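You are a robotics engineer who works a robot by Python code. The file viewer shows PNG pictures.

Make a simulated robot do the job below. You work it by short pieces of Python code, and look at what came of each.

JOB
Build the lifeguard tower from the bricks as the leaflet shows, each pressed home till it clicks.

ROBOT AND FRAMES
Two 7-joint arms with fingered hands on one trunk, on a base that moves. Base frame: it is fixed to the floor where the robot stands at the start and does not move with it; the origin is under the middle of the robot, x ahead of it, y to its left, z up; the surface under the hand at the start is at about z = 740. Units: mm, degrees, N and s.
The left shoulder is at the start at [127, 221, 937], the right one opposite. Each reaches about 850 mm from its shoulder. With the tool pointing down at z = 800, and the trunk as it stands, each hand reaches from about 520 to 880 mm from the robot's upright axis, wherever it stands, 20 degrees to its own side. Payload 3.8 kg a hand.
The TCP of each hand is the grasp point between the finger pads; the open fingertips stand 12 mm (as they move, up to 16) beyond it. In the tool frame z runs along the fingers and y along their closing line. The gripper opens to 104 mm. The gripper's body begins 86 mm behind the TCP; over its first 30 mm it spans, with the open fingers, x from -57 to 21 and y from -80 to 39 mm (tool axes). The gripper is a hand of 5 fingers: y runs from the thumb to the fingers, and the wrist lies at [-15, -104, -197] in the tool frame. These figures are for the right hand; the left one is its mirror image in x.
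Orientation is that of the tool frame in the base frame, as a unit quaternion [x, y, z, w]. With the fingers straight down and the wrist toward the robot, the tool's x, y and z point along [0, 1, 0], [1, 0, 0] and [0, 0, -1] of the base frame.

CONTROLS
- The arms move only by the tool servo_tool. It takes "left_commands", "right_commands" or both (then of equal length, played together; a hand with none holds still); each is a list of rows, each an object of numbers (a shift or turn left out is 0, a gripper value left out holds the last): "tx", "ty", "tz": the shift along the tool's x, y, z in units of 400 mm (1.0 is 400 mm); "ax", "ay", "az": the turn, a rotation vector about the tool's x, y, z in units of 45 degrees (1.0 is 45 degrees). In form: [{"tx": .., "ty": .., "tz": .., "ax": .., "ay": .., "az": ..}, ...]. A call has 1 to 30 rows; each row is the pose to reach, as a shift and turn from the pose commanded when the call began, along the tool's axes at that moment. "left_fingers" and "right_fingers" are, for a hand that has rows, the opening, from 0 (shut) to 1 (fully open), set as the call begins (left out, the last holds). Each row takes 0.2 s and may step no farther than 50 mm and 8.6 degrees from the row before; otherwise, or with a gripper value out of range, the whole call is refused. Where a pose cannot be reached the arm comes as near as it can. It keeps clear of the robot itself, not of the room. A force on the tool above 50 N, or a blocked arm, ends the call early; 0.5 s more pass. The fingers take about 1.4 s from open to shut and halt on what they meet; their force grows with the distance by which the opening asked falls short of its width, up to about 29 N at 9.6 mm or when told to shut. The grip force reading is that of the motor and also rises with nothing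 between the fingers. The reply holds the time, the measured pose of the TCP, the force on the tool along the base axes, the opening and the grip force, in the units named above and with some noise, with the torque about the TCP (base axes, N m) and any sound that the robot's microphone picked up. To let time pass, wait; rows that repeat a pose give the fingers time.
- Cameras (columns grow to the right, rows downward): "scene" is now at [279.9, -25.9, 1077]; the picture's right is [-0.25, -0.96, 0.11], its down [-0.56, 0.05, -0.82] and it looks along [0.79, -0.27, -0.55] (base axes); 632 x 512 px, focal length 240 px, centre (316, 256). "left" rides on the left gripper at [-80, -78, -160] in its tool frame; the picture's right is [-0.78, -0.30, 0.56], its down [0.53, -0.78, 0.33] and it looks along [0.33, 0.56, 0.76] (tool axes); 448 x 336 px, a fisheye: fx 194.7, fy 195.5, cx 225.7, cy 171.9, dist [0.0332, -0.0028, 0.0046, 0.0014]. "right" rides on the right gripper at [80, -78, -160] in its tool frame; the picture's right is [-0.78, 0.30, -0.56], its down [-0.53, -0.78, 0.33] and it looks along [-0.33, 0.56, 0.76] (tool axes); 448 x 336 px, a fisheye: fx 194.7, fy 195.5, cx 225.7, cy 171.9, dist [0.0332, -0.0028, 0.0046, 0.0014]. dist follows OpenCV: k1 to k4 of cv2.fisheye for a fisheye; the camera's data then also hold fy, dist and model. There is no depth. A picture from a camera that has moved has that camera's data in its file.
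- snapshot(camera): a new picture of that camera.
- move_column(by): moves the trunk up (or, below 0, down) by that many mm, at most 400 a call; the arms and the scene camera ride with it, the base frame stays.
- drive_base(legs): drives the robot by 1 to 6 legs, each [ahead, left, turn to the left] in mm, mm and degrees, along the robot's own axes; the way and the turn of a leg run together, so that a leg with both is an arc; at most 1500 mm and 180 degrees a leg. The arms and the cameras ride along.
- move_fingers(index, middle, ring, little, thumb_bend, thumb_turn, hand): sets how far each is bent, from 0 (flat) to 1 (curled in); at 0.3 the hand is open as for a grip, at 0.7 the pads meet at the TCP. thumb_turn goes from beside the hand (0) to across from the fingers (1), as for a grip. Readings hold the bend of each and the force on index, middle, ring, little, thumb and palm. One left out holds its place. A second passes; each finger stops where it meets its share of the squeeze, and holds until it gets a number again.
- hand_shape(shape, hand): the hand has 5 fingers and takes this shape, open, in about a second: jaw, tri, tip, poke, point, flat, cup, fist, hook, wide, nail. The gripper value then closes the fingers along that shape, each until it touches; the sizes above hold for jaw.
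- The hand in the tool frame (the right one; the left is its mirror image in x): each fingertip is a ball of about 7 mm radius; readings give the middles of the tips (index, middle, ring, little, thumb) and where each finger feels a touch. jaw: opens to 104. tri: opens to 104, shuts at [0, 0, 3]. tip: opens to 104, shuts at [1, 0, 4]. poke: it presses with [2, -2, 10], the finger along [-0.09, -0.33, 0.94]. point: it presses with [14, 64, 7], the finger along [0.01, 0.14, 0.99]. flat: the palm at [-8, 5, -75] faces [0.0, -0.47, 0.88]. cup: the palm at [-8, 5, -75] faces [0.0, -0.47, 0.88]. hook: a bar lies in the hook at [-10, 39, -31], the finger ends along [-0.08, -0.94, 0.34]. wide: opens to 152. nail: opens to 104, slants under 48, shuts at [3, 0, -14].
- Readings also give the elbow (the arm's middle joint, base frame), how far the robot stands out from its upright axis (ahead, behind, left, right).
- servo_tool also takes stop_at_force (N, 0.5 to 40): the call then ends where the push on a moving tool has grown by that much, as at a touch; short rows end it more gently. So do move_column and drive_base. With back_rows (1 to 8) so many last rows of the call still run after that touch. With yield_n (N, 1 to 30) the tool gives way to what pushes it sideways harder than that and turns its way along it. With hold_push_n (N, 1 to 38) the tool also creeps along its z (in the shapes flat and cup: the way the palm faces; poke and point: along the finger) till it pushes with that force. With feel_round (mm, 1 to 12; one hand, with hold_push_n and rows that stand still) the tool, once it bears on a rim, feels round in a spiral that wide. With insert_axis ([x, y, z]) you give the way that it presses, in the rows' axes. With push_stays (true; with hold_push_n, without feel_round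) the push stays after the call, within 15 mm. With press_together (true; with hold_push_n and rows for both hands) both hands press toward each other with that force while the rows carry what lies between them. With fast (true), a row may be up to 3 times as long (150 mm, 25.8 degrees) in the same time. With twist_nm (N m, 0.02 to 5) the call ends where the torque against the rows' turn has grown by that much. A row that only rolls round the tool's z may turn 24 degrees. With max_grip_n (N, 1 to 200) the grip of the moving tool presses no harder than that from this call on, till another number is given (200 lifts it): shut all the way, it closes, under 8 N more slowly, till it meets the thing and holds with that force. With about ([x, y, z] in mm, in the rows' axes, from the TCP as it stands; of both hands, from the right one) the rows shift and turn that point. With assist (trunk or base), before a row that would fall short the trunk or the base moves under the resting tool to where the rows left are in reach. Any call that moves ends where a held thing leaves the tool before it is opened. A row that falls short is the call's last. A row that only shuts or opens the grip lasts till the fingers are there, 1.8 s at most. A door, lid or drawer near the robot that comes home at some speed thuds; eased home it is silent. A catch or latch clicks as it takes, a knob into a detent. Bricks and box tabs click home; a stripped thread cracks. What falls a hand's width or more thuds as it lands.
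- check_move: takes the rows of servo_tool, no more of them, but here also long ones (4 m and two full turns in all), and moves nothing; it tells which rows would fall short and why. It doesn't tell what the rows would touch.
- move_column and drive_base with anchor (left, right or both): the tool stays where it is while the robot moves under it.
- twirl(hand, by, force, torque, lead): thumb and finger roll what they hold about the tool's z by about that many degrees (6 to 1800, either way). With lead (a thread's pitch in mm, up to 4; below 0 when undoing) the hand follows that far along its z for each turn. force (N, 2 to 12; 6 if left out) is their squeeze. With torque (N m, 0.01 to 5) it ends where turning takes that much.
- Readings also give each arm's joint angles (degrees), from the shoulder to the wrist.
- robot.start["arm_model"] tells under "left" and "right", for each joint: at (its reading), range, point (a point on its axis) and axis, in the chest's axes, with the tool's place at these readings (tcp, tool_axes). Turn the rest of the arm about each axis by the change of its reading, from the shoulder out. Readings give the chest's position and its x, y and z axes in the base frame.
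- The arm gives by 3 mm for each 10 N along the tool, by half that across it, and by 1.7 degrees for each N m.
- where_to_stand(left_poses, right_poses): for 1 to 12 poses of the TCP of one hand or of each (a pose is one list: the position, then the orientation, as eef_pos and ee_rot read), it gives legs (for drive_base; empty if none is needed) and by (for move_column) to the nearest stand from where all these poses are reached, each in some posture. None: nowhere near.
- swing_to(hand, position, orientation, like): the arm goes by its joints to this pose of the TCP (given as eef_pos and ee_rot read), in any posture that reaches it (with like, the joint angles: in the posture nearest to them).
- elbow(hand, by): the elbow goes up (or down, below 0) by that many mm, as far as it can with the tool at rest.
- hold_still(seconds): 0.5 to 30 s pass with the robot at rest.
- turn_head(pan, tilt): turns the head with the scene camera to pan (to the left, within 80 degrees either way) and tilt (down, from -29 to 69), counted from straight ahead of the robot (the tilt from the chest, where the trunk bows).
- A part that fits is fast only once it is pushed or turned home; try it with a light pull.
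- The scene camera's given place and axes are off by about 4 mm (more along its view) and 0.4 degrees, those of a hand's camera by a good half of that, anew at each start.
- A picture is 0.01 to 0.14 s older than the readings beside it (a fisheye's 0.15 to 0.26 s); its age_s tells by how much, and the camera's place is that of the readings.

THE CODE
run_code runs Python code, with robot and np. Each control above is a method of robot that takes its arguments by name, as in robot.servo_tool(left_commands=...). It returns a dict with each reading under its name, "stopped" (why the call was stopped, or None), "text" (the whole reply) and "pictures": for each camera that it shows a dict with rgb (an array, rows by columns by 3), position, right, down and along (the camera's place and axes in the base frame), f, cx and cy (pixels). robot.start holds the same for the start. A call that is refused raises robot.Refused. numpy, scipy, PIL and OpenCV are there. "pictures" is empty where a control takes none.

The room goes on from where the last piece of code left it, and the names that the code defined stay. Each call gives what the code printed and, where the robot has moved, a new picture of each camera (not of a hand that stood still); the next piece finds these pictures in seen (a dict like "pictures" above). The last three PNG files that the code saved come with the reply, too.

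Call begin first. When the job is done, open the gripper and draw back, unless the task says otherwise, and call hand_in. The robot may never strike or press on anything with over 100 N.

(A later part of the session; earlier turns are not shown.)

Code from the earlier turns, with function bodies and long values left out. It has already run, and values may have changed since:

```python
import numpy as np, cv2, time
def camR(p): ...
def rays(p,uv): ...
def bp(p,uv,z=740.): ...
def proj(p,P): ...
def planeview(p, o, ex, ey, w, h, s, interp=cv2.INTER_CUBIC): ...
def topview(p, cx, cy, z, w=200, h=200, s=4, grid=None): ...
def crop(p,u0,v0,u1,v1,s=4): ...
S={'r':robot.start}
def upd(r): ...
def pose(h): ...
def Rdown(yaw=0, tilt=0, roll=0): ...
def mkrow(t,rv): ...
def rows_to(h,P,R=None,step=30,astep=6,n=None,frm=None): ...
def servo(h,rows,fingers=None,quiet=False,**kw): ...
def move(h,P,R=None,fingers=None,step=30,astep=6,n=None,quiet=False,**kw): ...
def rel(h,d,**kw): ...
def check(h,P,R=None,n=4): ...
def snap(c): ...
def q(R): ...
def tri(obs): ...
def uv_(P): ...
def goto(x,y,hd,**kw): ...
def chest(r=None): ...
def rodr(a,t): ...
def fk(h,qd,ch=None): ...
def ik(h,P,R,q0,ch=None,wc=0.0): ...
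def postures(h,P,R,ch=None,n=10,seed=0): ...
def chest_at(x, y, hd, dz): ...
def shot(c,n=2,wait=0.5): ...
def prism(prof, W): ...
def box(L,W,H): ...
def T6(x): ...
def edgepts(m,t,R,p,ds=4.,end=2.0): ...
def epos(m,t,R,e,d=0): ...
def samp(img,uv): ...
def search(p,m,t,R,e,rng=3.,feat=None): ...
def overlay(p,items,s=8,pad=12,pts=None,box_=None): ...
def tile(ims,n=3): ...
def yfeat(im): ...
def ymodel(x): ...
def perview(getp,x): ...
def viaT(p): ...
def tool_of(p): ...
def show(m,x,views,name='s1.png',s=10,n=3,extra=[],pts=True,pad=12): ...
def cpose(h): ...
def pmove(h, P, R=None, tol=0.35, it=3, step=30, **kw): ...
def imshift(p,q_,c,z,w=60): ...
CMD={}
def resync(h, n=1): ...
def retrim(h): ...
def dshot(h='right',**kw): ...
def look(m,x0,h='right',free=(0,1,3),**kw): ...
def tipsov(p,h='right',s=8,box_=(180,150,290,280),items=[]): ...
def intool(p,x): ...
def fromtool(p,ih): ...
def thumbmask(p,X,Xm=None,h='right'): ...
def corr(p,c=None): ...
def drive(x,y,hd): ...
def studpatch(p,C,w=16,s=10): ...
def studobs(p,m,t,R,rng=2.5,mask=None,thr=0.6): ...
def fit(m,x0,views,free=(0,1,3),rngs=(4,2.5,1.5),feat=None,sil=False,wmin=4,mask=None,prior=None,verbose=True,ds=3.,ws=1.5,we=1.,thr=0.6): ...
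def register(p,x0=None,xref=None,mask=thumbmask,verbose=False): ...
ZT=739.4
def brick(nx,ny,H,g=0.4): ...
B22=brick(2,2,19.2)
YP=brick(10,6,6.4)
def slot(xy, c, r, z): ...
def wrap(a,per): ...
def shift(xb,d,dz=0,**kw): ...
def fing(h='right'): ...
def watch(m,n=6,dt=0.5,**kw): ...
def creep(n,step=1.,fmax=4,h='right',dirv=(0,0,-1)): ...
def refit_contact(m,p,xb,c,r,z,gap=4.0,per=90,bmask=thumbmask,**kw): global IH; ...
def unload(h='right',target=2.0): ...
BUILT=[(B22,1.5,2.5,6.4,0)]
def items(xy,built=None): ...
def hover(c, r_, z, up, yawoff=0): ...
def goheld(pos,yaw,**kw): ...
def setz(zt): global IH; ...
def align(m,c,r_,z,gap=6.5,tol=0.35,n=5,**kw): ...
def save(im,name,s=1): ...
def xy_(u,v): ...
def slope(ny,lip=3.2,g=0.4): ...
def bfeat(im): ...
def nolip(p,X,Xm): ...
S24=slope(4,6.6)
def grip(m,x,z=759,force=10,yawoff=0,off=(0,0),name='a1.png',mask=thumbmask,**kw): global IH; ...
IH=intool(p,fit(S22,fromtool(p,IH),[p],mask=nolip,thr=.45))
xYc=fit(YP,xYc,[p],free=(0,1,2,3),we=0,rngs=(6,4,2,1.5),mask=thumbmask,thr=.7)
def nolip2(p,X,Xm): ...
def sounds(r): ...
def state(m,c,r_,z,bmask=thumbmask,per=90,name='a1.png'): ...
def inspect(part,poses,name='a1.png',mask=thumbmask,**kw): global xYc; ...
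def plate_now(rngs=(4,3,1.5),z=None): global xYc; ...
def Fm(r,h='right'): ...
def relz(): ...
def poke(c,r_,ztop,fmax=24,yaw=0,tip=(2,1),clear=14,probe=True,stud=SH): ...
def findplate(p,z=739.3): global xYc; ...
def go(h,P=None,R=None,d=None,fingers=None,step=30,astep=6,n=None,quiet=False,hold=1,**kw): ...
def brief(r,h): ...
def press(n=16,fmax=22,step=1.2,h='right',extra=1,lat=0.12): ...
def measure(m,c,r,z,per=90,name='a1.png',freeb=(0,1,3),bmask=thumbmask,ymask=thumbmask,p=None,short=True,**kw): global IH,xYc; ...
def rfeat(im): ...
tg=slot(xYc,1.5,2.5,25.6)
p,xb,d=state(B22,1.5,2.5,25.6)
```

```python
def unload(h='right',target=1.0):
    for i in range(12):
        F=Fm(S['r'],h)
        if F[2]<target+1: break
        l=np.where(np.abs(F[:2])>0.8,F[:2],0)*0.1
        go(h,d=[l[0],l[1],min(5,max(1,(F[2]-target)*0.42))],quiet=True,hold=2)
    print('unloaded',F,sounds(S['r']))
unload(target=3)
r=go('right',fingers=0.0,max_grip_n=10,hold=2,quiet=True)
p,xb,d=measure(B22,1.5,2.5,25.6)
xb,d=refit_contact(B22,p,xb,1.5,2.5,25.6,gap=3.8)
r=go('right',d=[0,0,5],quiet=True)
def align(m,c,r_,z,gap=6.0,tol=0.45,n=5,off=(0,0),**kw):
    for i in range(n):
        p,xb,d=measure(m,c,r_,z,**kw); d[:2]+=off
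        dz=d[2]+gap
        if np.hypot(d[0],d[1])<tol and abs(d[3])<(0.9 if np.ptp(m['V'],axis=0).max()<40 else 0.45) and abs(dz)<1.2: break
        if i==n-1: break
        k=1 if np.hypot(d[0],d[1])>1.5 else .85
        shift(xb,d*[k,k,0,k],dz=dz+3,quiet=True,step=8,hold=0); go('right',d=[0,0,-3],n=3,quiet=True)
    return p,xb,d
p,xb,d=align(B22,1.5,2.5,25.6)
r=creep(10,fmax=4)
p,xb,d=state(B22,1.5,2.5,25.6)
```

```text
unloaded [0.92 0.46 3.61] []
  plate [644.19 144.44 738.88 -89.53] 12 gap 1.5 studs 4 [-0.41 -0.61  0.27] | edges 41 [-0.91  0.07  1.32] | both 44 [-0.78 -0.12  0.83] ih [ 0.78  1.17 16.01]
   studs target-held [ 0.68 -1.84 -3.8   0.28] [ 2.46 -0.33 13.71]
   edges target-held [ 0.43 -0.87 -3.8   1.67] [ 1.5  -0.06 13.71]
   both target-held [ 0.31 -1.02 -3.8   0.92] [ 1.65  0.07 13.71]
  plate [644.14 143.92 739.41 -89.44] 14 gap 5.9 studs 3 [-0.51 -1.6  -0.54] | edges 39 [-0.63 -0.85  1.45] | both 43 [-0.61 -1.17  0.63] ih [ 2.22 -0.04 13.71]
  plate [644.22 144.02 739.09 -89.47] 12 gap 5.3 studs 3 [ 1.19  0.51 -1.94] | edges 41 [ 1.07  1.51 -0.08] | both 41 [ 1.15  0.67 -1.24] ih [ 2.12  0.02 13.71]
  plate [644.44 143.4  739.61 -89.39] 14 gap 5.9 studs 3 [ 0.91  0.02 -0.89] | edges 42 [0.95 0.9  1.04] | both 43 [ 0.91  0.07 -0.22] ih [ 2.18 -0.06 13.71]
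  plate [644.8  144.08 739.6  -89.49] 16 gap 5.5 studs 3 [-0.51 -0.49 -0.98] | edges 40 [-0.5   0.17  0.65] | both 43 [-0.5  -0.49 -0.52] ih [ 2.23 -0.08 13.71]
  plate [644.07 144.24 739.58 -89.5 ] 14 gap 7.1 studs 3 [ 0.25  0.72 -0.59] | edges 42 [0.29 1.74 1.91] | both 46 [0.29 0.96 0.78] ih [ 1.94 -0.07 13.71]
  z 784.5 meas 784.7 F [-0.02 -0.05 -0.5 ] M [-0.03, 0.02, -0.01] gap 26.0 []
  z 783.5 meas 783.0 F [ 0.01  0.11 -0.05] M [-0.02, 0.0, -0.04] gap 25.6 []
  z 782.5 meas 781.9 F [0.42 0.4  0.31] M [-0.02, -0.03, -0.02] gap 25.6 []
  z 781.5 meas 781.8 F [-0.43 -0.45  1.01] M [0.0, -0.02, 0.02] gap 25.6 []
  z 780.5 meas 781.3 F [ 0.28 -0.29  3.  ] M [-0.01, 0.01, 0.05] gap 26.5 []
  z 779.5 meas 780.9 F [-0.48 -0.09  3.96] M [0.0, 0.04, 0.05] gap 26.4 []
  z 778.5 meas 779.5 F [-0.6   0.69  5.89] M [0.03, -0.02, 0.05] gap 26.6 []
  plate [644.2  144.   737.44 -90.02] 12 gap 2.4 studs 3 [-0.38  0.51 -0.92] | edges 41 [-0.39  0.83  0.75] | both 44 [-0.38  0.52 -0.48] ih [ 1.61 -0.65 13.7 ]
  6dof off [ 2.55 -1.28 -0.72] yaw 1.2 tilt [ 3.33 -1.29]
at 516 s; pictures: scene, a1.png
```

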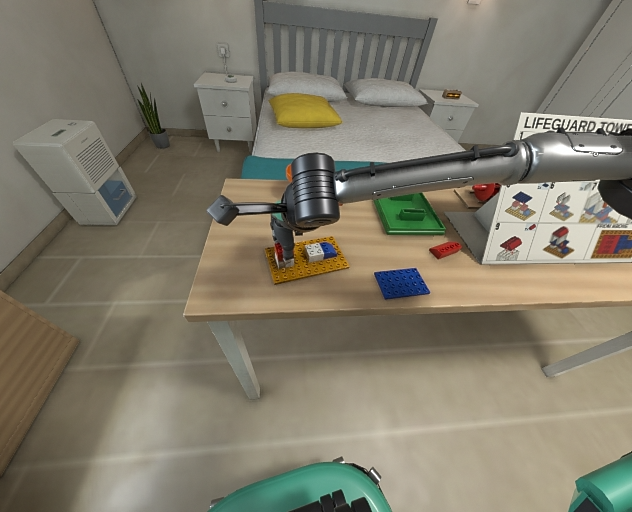

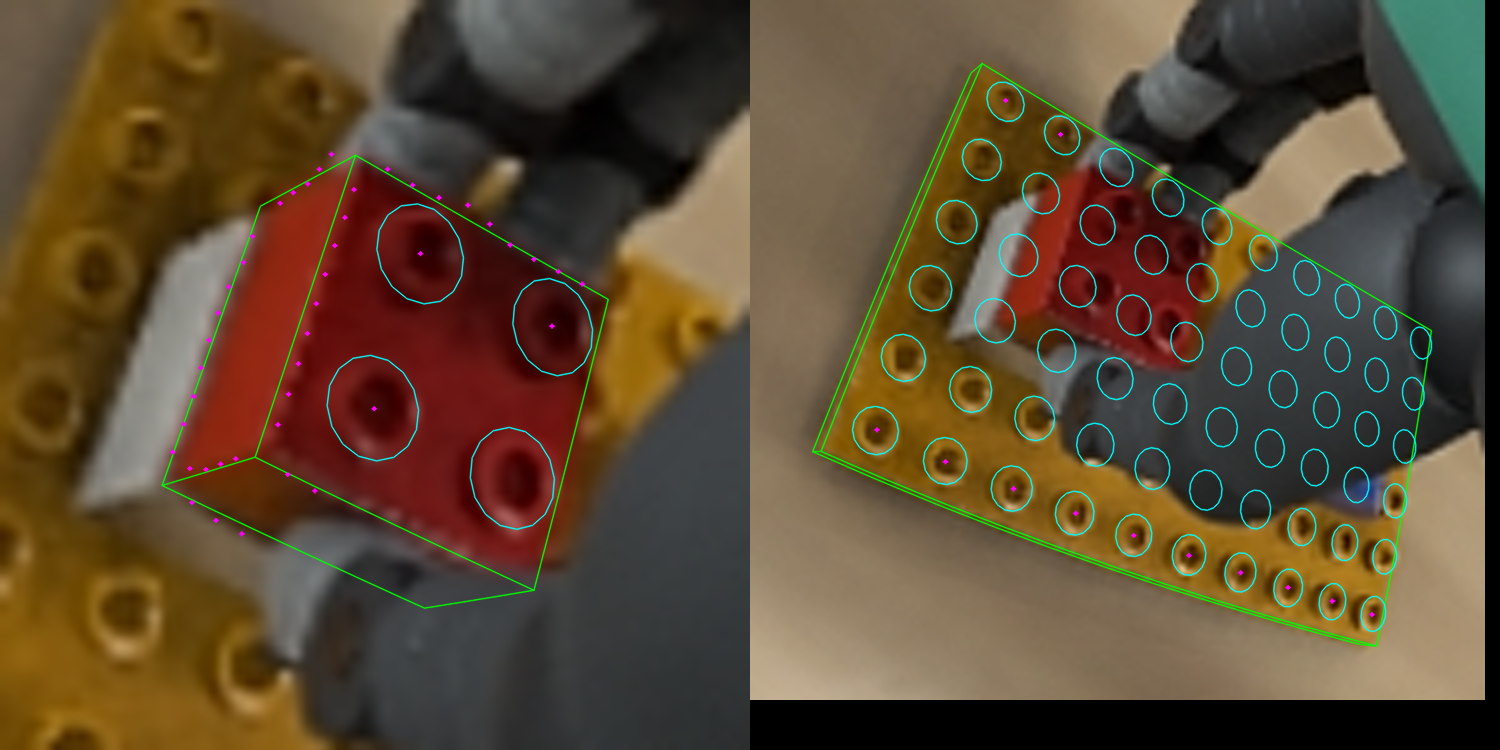

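```python
r=go('right',fingers=0.0,max_grip_n=18,hold=2,quiet=True)
k=press(n=14,fmax=20)
p,xb,d=state(B22,1.5,2.5,25.6)
```

```text
z 777.3 meas 779.0 F [-1.63 -1.44  8.08] M [-0.02, 0.04, 0.02] gap 25.3 []
  z 776.1 meas 779.2 F [-0.32 -2.28  9.59] M [-0.06, 0.01, 0.04] gap 25.2 []
  z 774.9 meas 779.1 F [-0.78 -0.81 10.52] M [0.02, 0.05, 0.05] gap 25.2 []
  z 773.7 meas 777.5 F [-0.13 -0.43  9.24] M [0.02, -0.02, 0.03] gap 25.2 []
  z 772.5 meas 777.0 F [-0.71 -0.95  9.36] M [0.01, -0.01, 0.1] gap 24.7 ['heard: click']
  z 771.3 meas 777.3 F [-0.81 -1.21  9.94] M [0.0, 0.03, 0.06] gap 24.7 []
  plate [644.09 143.1  737.07 -90.13] 10 gap -0.6 studs 3 [-0.64  0.15 -0.97] | edges 39 [-0.65  1.    0.94] | both 44 [-0.75  0.81  0.33] ih [ 1.15  0.07 13.71]
  6dof off [ 3.1  -2.52 -4.74] yaw 0.5 tilt [ 0.54 -1.04]
at 521 s; pictures: scene, right, a1.png
```

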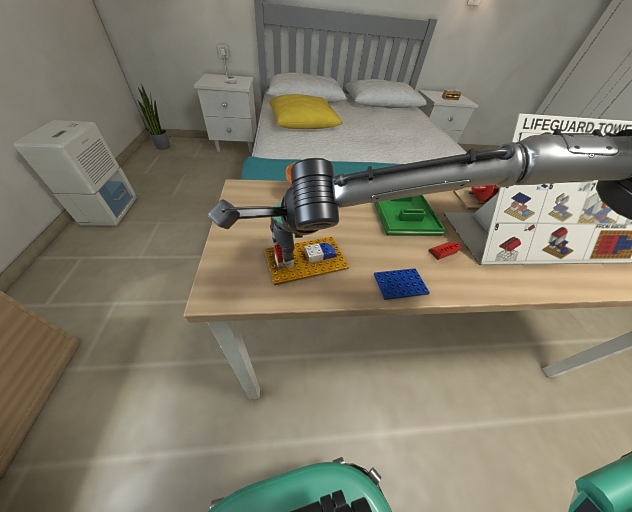

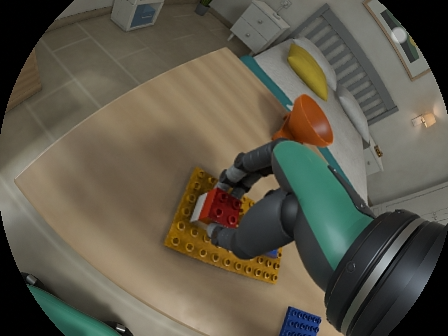

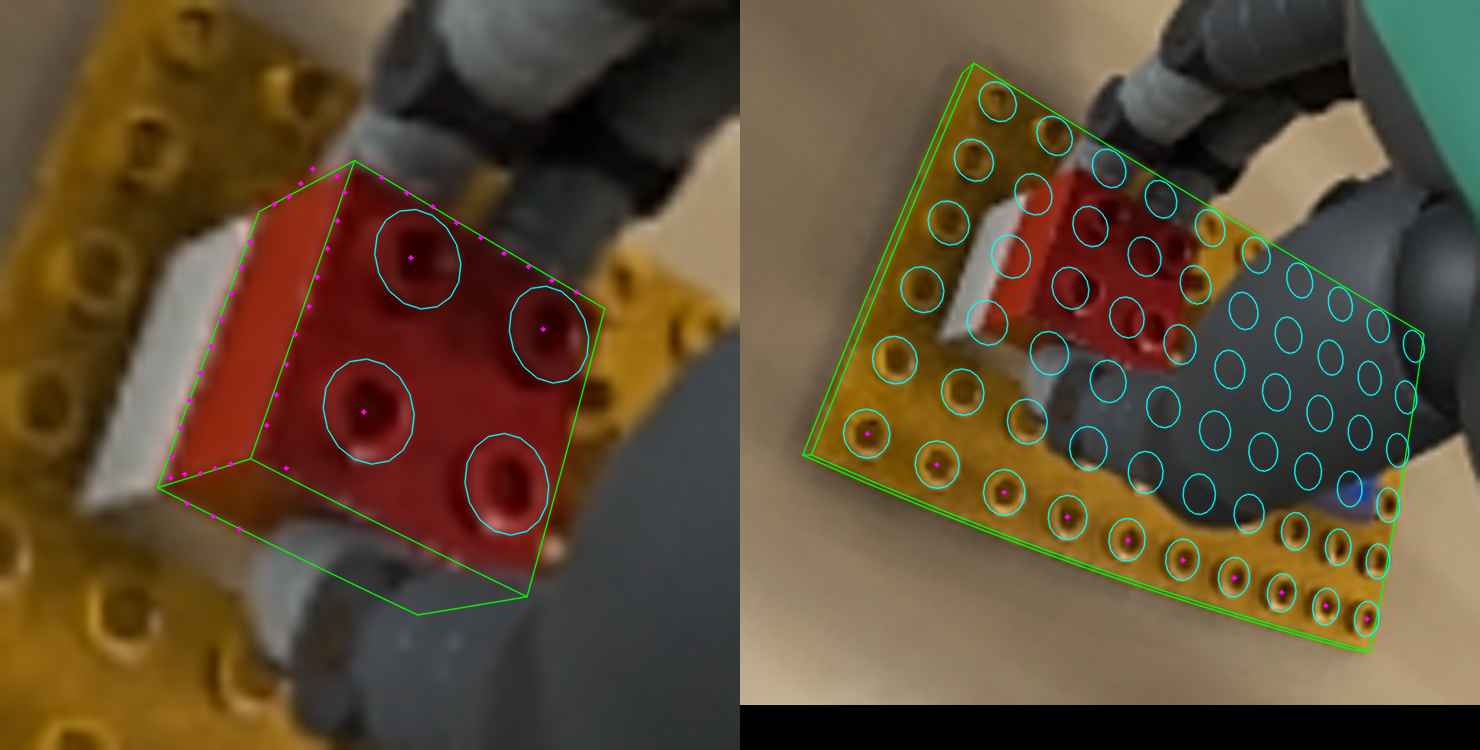

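```python
k=press(n=4,fmax=15,step=1.5)
unload(); go('right',fingers=0.5,hold=2,quiet=True); go('right',d=[0,0,45],step=12,quiet=True)
BUILT.append((B22,1.5,2.5,25.6,0))
vs=inspect(BUILT[-1],[([700,110,840],Rdown(0)),([590,130,840],Rdown(0)),([720,250,840],Rdown(40))])
r=go('right',[560,130,900],Rdown(0))
def trip(v,u=20,hd=-14):
    # along the table with the hand pulled in
    X,Y,H=S['r']['robot x, y, heading']; u0,v0=uv_([X,Y])
    drive(*xy_(u,v0),hd); return drive(*xy_(u,v),hd)
print(S['r']['stands out'],uv_(CMD['right'][0]),S['r']['right_elbow'])
```

```text
z 769.8 meas 777.0 F [-1.38 -0.58 13.18] M [0.04, 0.03, 0.08] gap 24.7 []
  z 768.3 meas 776.9 F [-1.44 -0.31 15.29] M [0.08, 0.05, 0.09] gap 24.8 []
unloaded [-0.32  0.    1.76] []
fit [643.36 143.05 741.55 -90.65   0.     0.  ] edges 0 studs 38 med 0.06
   studs off [ 0.24 -0.13 -0.05 -0.17] [0. 0.] 12
   edges off [ 0.25 -0.39 -0.35 -1.08] [0. 0.] 136
   all off [-0.62 -0.5   0.03 -0.41] [-2.16 -0.9 ] 183
t=536.2 right P [559.7 129.3 899.2] yaw 0.2 z [-0.  0. -1.] F [-0.1, -0.2, -0.1] gap 51.7 gf 0.0 | stop: None []
[541.0, 359.0, 532.0, 532.0] [511.92 261.61] [294.4, -173.7, 1094.5]
at 536 s; pictures: scene, right, a1.png
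```

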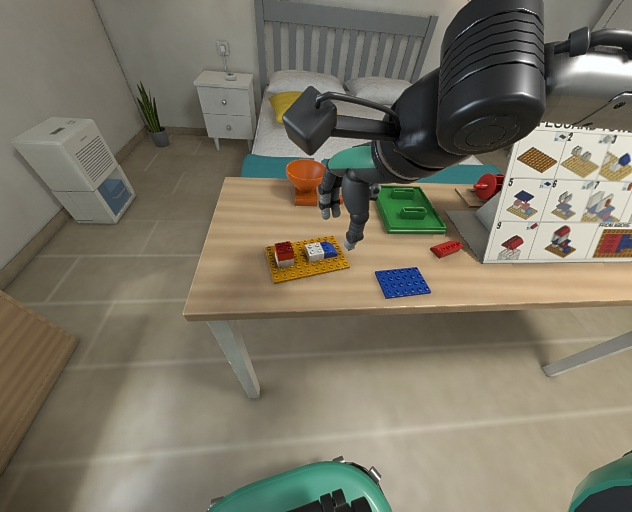

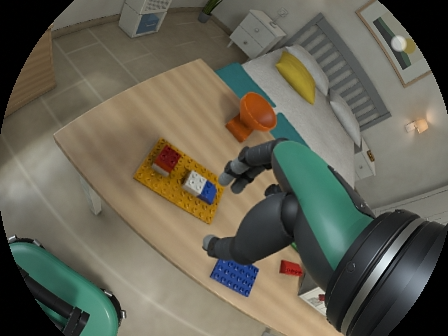

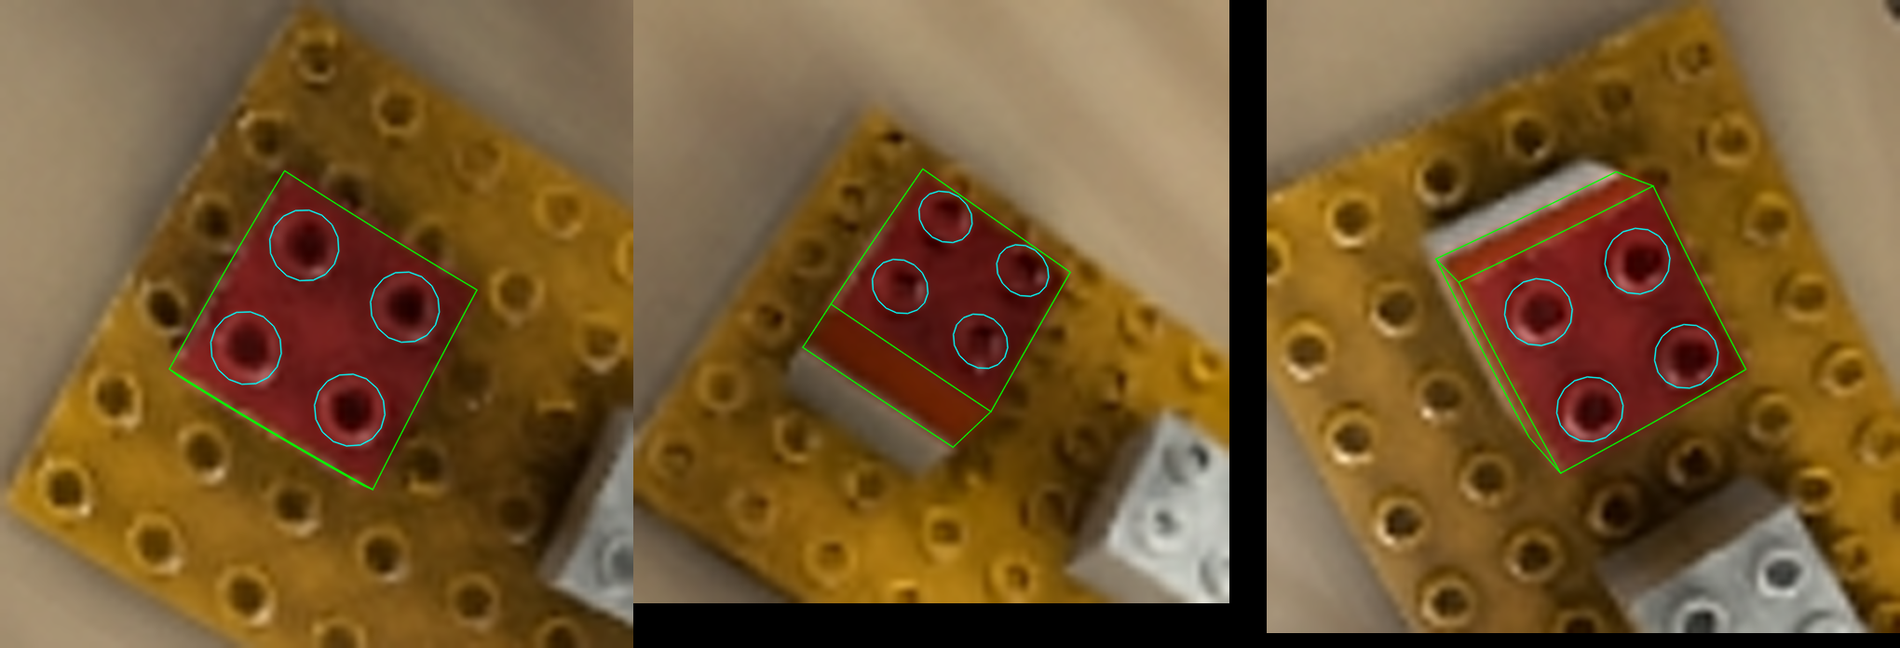

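```python
r=trip(-570)
r=go('right',np.r_[xy_(560,-760),920],Rdown(-14))
r=drive(*xy_(110,-570),-14)
r=upd(robot.turn_head(pan=-10,tilt=30))
r=go('right',[560,-960,880],Rdown(-14))
pa=shot('right')
r=go('right',[640,-930,870],Rdown(0))
pb=shot('right');print(r['right_joint angles'],r['right_elbow'])
save(tile([topview(corr(pp),560,-830,z,w=320,h=320,s=3,grid=50) for pp,z in ((pa,760),(pb,760))],2),'a1.png')
```

```text
drive None [98.0, 309.4, -13.8] ['stops so far: 1']
drive None [-119.2, -564.5, -13.6] ['stops so far: 1']
t=543.7 right P [ 358.  -874.3  921.2] yaw -14.0 z [-0.  0. -1.] F [-0.1, -0.6, 0.4] gap 51.7 gf 0.1 | stop: None []
drive None [-31.6, -578.5, -13.2] ['stops so far: 1']
t=548.4 right P [ 557.1 -961.4  879.9] yaw -13.8 z [-0.  0. -1.] F [0.0, -0.1, 0.6] gap 51.7 gf 0.0 | stop: None []
t=550.2 right P [ 641.3 -931.1  870.6] yaw -0.0 z [ 0.  0. -1.] F [-0.6, -0.5, 0.4] gap 51.7 gf 0.1 | stop: None []
[123.2, 37.6, -103.3, 71.3, 88.6, -54.9, 23.2] [218.1, -1027.9, 1062.1]
at 551 s; pictures: scene, right, left, a1.png
```

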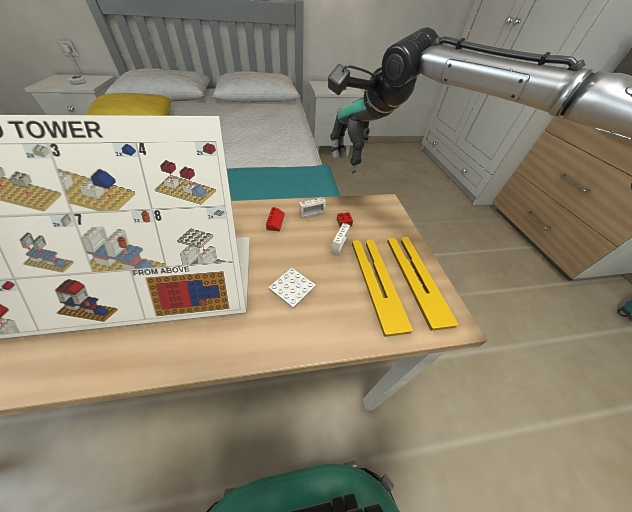

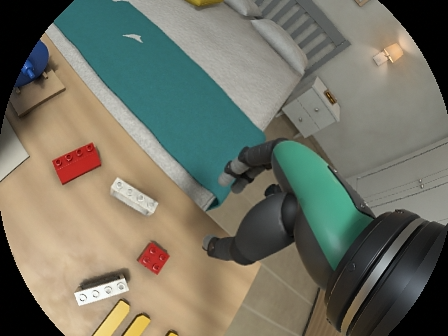

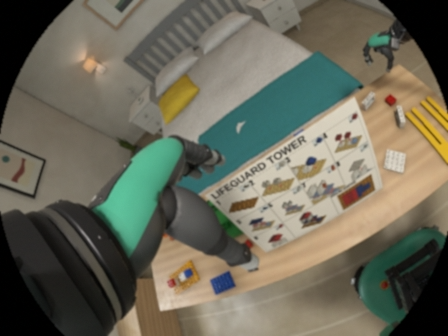

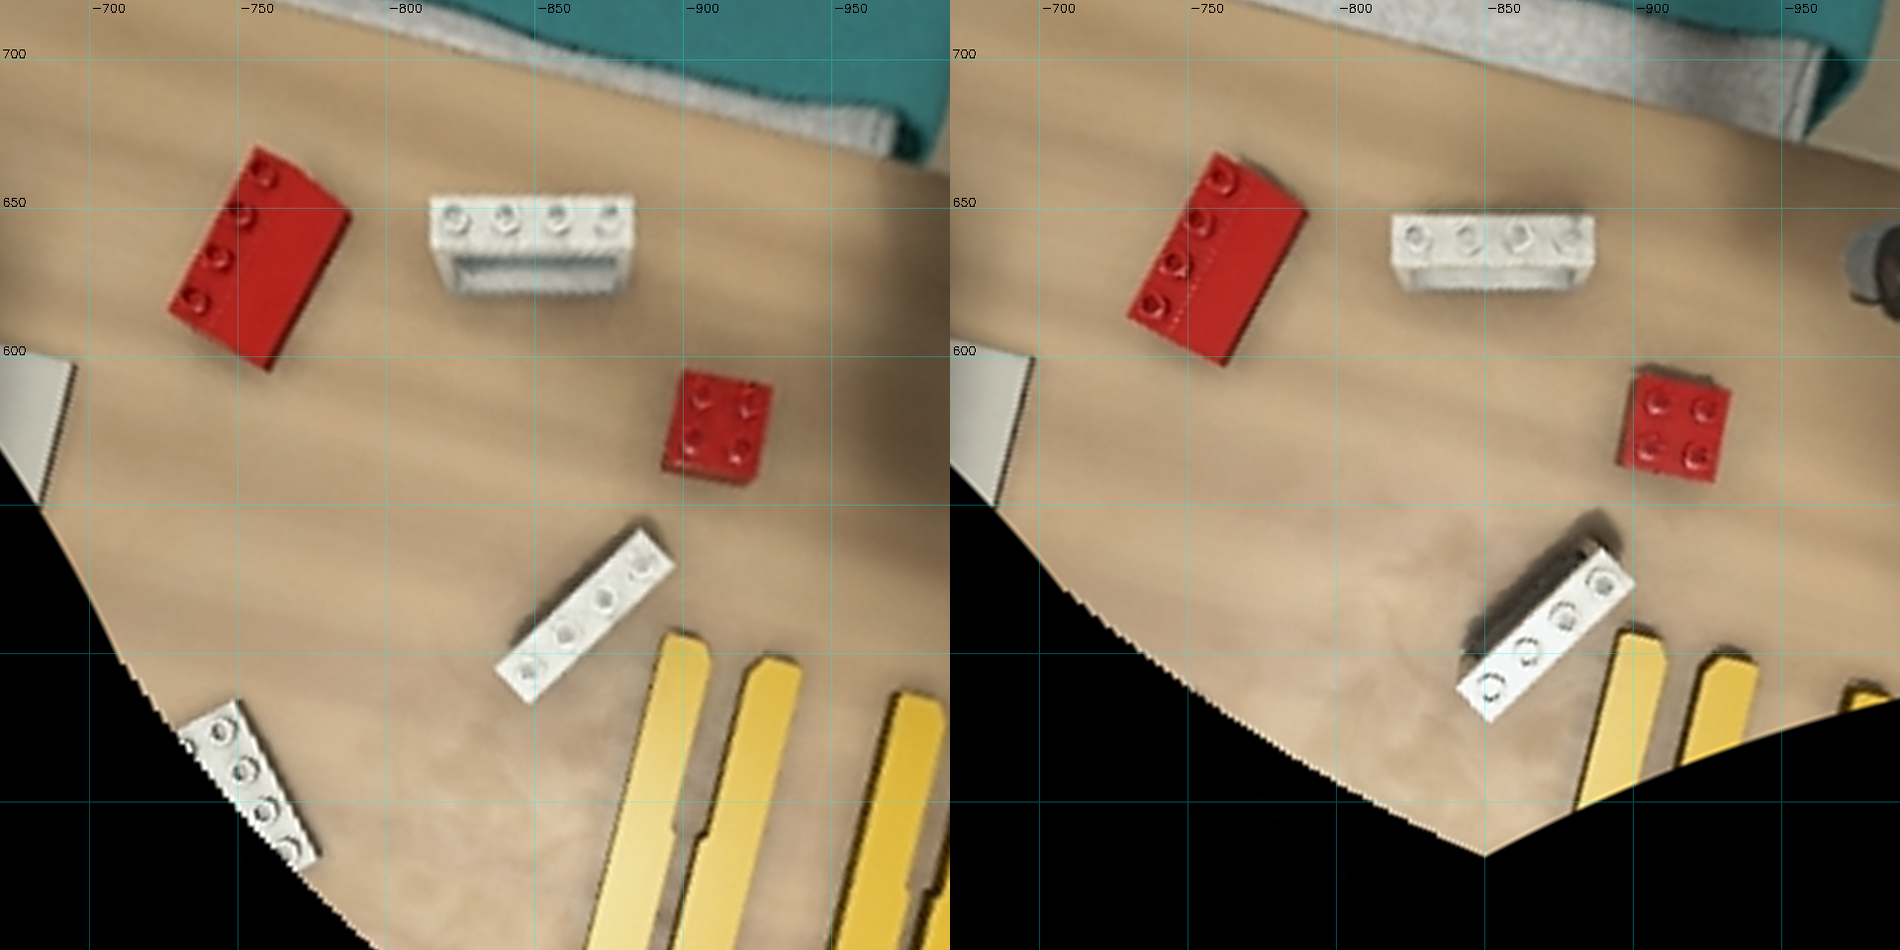

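```python
WIN=brick(4,1,38.4)
xr=fit(B22,[577,-913,739,-10],[pa,pb],free=(0,1,2,3),thr=.45,mask=thumbmask)
xw1=fit(WIN,[638,-849,739,-90],[pa,pb],free=(0,1,2,3),thr=.45,mask=thumbmask,sil=True)
xw2=fit(WIN,[513,-867,739,-46],[pa,pb],free=(0,1,2,3),thr=.45,mask=thumbmask,sil=True)
xs2=fit(S24,[632,-758,739,-120],[pa,pb],free=(0,1,2,3),thr=.45,mask=thumbmask,sil=True)
save(tile([overlay(pp,[(B22,*T6(xr)),(WIN,*T6(xw1)),(WIN,*T6(xw2)),(S24,*T6(xs2))],s=5) for pp in (pa,pb)],2),'a1.png')
q0=np.array(S['r']['right_joint angles'])
for y in (80,-100):
    for st in [(110,-570,-13),(150,-520,-13),(150,-620,-13),(150,-700,10)]:
        xx,e,m=ik('right',np.array([577,-913,758.]),Rdown(y),q0-np.array([0,0,0,0,0,0,y]),chest_at(*xy_(*st[:2]),st[2],50),wc=2);print(y,st,np.round(xx),e.round(1),m.round())
print(check('right',[577,-913,758],Rdown(80),n=8))
```

```text
fit [ 576.33 -911.69  743.69  -11.08    0.      0.  ] edges 123 studs 3 med 0.30
fit [ 632.14 -851.36  747.56  -90.      0.      0.  ] edges 113 studs 8 med 0.37
fit [ 511.92 -866.74  737.44  -46.58    0.      0.  ] edges 77 studs 4 med 0.15
fit [ 634.44 -757.2   738.76 -118.69    0.      0.  ] edges 79 studs 4 med 0.12
80 (110, -570, -13) [ 97.  31. -70.  48. 109. -85. -79.] 0.0 30.0
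80 (150, -520, -13) [ 94.  45. -71.  63. 113. -84. -78.] 0.0 31.0
80 (150, -620, -13) [ 93.  36. -70.  68. 107. -79. -67.] 0.0 36.0
80 (150, -700, 10) [ 82.  70. -63.  93. 111. -68. -55.] 0.0 47.0
-100 (110, -570, -13) [ 119.   16. -115.   62.   81.  -99.  130.] 0.0 16.0
-100 (150, -520, -13) [ 123.   29. -117.   80.   79.  -99.  135.] 0.0 16.0
-100 (150, -620, -13) [ 123.   13. -119.   71.   88.  -99.  140.] 0.0 16.0
-100 (150, -700, 10) [ 129.   40. -123.   91.   89. -103.  155.] 0.0 12.0
every row is in reach
right fingertips at the last pose, as now bent (base frame): [[575.0, -878.0, 752.0], [592.0, -881.0, 752.0], [601.0, -923.0, 811.0], [611.0, -926.0, 818.0], [571.0, -945.0, 753.0]]
at 551 s; pictures: scene, a1.png
```

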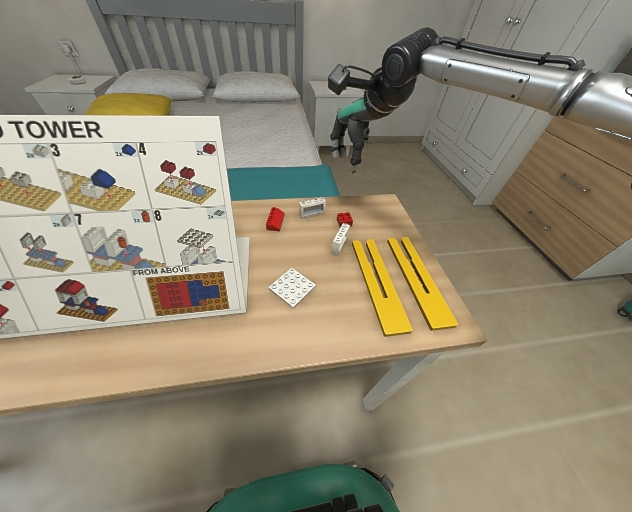

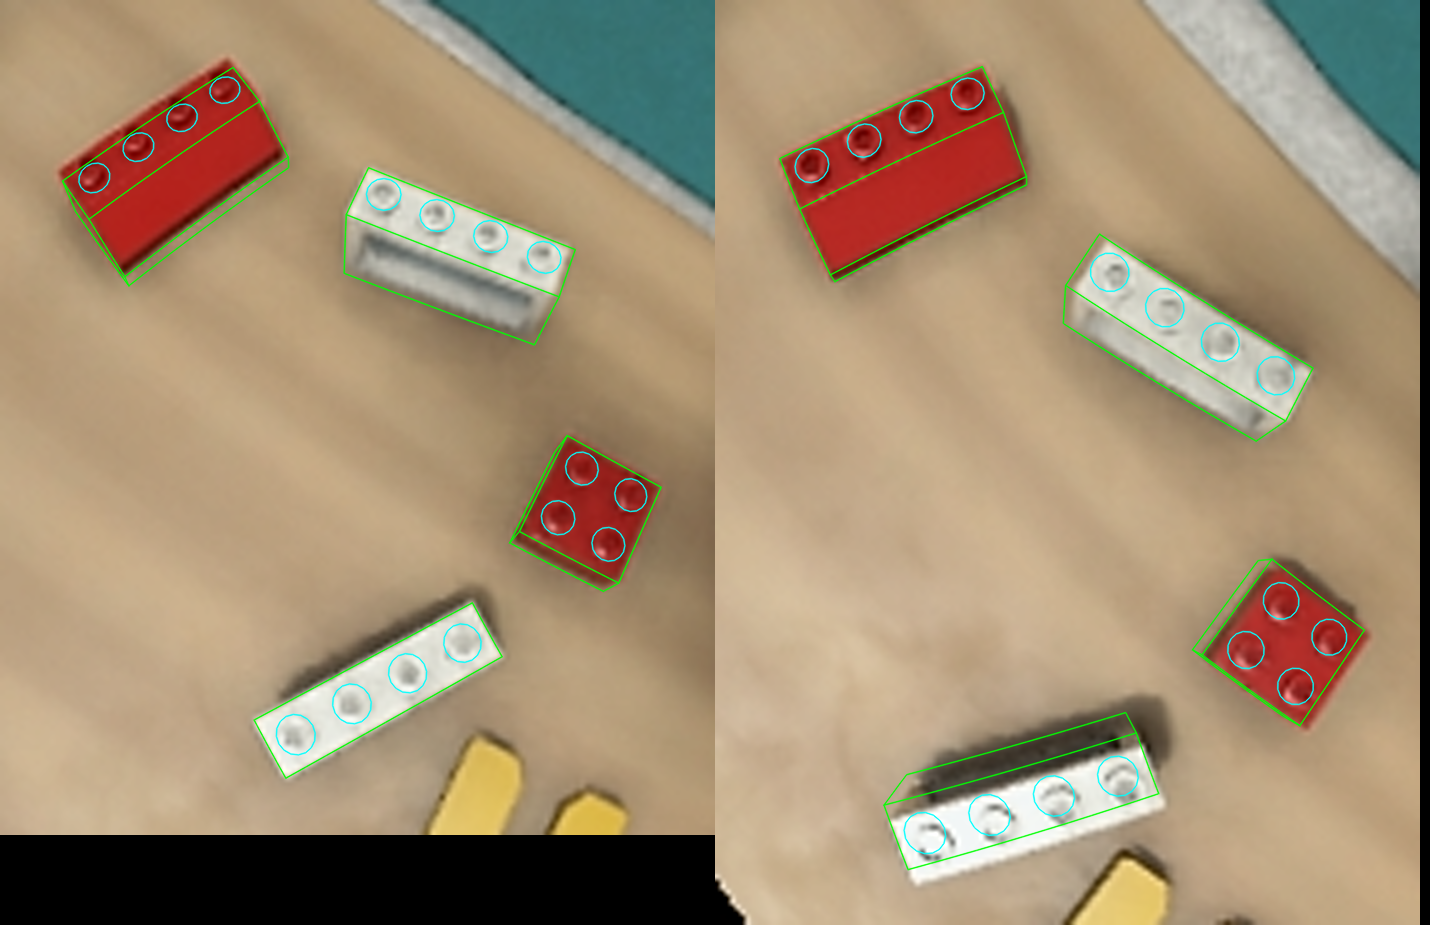

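```python
r=go('right',[577,-913,850],Rdown(79),fingers=0.44)
r=go('right',[577,-913,815]);r=go('right',[577,-913,800]);print(retrim('right'))
p,xr=look(B22,[577,-913,739,79],mask=thumbmask,thr=.45)
r=go('right',[xr[0],xr[1],785],Rdown(xr[3]))
p,xr=look(B22,xr,mask=thumbmask,thr=.45);print(p['dn'])
ps=shot('scene');c=proj(ps,[577,-900,780])[0].astype(int)
save(crop(ps,c[0]-70,c[1]-70,c[0]+70,c[1]+50,7),'a2.png')
```

```text
t=553.8 right P [ 577.5 -912.1  850.5] yaw 79.0 z [ 0.01 -0.   -1.  ] F [0.2, 0.4, 0.4] gap 45.1 gf 0.0 | stop: None []
t=554.7 right P [ 578.5 -914.3  813. ] yaw 79.0 z [ 0.  0. -1.] F [-0.1, 0.4, 0.1] gap 45.1 gf 0.0 | stop: None []
t=555.3 right P [ 579.  -915.2  797.8] yaw 79.0 z [ 0.  0. -1.] F [0.6, -0.4, -0.3] gap 45.1 gf 0.1 | stop: None []
[ 0.34 -0.73 -0.46]
fit [ 575.21 -912.46  739.     79.22    0.      0.  ] edges 60 studs 4 med 0.11
t=556.4 right P [ 578.1 -914.3  783.2] yaw 79.0 z [ 0.  0. -1.] F [0.3, -0.3, 0.2] gap 45.1 gf 0.0 | stop: None []
fit [ 575.44 -912.35  739.     79.52    0.      0.  ] edges 55 studs 4 med 0.13
[-2.98  1.09  1.7 ]
at 557 s; pictures: scene, right, a2.png
```

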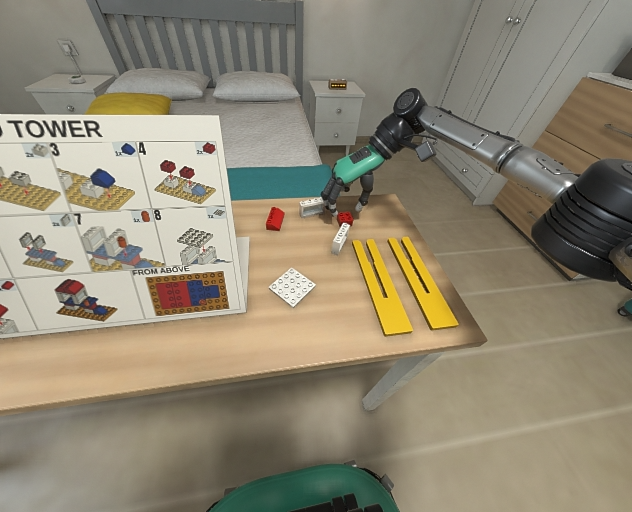

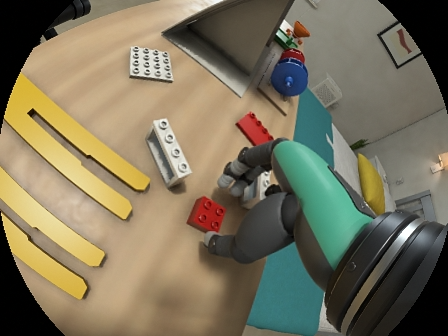

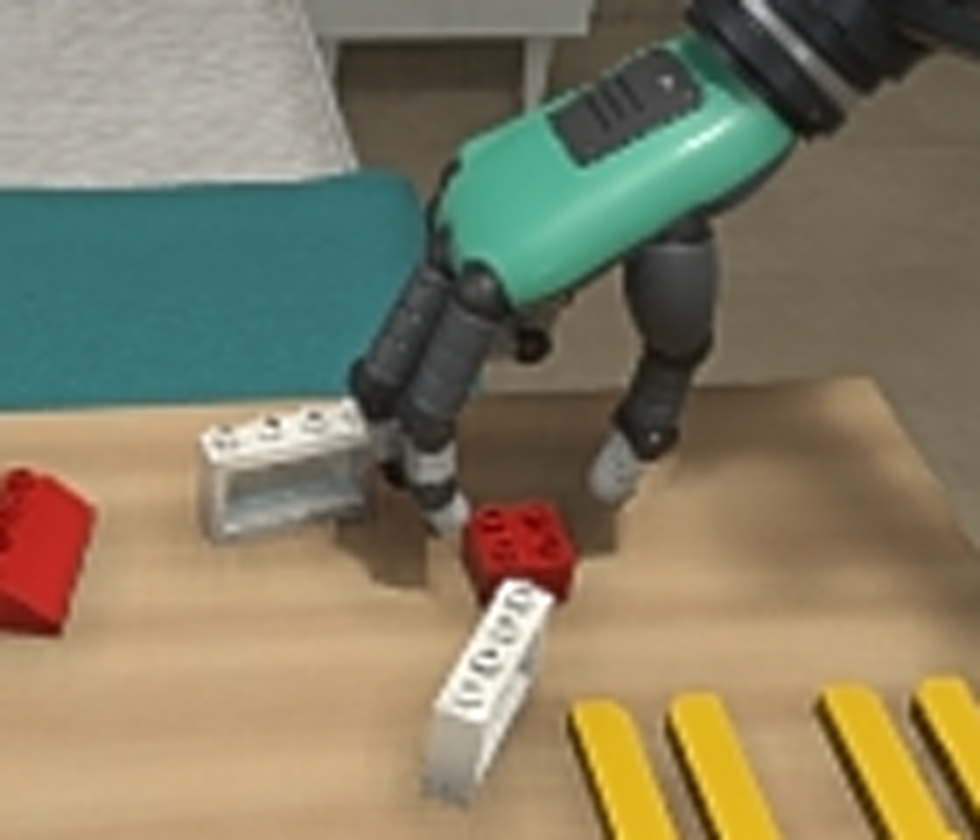

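```python
x2=grip(B22,xr,z=757.5,name='a1.png')
r=go('right',d=[0,0,50],step=10,quiet=True);r=go('right',d=[0,0,60],quiet=True)
r=go('right',np.r_[xy_(600,-760),910],Rdown(-10))
def home():
    X,Y,H=S['r']['robot x, y, heading']; u0,v0=uv_([X,Y])
    drive(*xy_(15,v0),-14); print('hand u',uv_(CMD['right'][0]),CMD['right'][0][2]); assert uv_(CMD['right'][0])[0]<530 and CMD['right'][0][2]>880
    drive(*xy_(15,325),-14); return drive(85,315,-5)
r=home();fing()
def over(m,c,r_,z,yaw,up=14,**kw):
    tg=slot(xYc,c,r_,z)
    r=goheld([tg[0],tg[1],max(ZT+z+45,CMD['right'][0][2]-IH[0][2]-20)],yaw,quiet=True);r=goheld([tg[0],tg[1],ZT+z+45],yaw,quiet=True); r=goheld([tg[0],tg[1],ZT+z+up],yaw,step=12,quiet=True);print(retrim('right'))
    p=shot('right');findplate(p); return measure(m,c,r_,z,p=p,**kw)
p,xb,d=over(B22,5.5,2.5,25.6,0,name='a2.png')
```

```text
F [0.5, 0.5, -0.4] [0.1, 0.0, 0.0, 0.1, 0.0, 0.0]
fit [ 576.99 -913.93  739.     79.01    0.      0.  ] edges 49 studs 2 med 0.14
gap 27.1 gf 10.7 tips [[8.4, 20.2, 4.2], [-8.1, 19.8, 4.8], [-0.4, -21.8, 2.7]] ff [4.8, 5.1, 0.0, 0.1, 9.8, 0.0] touch [[9.3, 14.7, 3.0], [-7.9, 16.0, 5.1], None, None, [-0.7, -15.3, 2.6]]
fit [ 577.24 -912.68  739.     79.67    0.      0.  ] edges 41 studs 4 med 0.15
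in hand [-0.01  1.24 18.5 ] dn [-1.26  1.23 -0.  ] [-0.99  0.73  0.03]
fit [ 577.68 -912.85  738.66   79.47   -1.01    0.95] edges 40 studs 4 med 0.05
free [-0.48  1.17 18.84]
t=568.5 right P [ 398.4 -884.1  911.7] yaw -10.0 z [ 0.  0. -1.] F [0.6, 0.0, -0.5] gap 27.2 gf 10.2 | stop: None []
drive None [-123.6, -555.0, -14.0] ['stops so far: 1']
hand u [ 501.73 -765.38] 910.0893736717952
drive None [96.8, 322.5, -14.4] ['stops so far: 1']
drive None [87.5, 314.6, -5.0] ['stops so far: 1']
gap 27.3 gf 10.0 tips [[8.4, 20.2, 4.2], [-9.1, 20.5, 3.8], [-0.7, -21.8, 2.9]] ff [4.9, 4.7, 0.0, 0.0, 9.5, 0.1] touch [[9.6, 14.8, 4.9], [-8.4, 14.8, 3.6], None, None, [0.5, -16.6, 2.6]]
[ 0.31 -0.18 -0.61]
fit [641.73 144.91 738.49 -90.62   0.     0.  ] edges 0 studs 24 med 0.13
   outline-studs [-0.05 -0.52  0.81 -0.07]
  plate [641.73 144.91 738.49 -90.62] 24 gap 13.5 studs 4 [-1.01  2.54 -1.67] | edges 40 [-0.68  3.01  0.43] | both 45 [-0.74  2.81 -0.11] ih [-0.27  0.85 18.5 ]
at 582 s; pictures: scene, right, left, a1.png, a2.png
```

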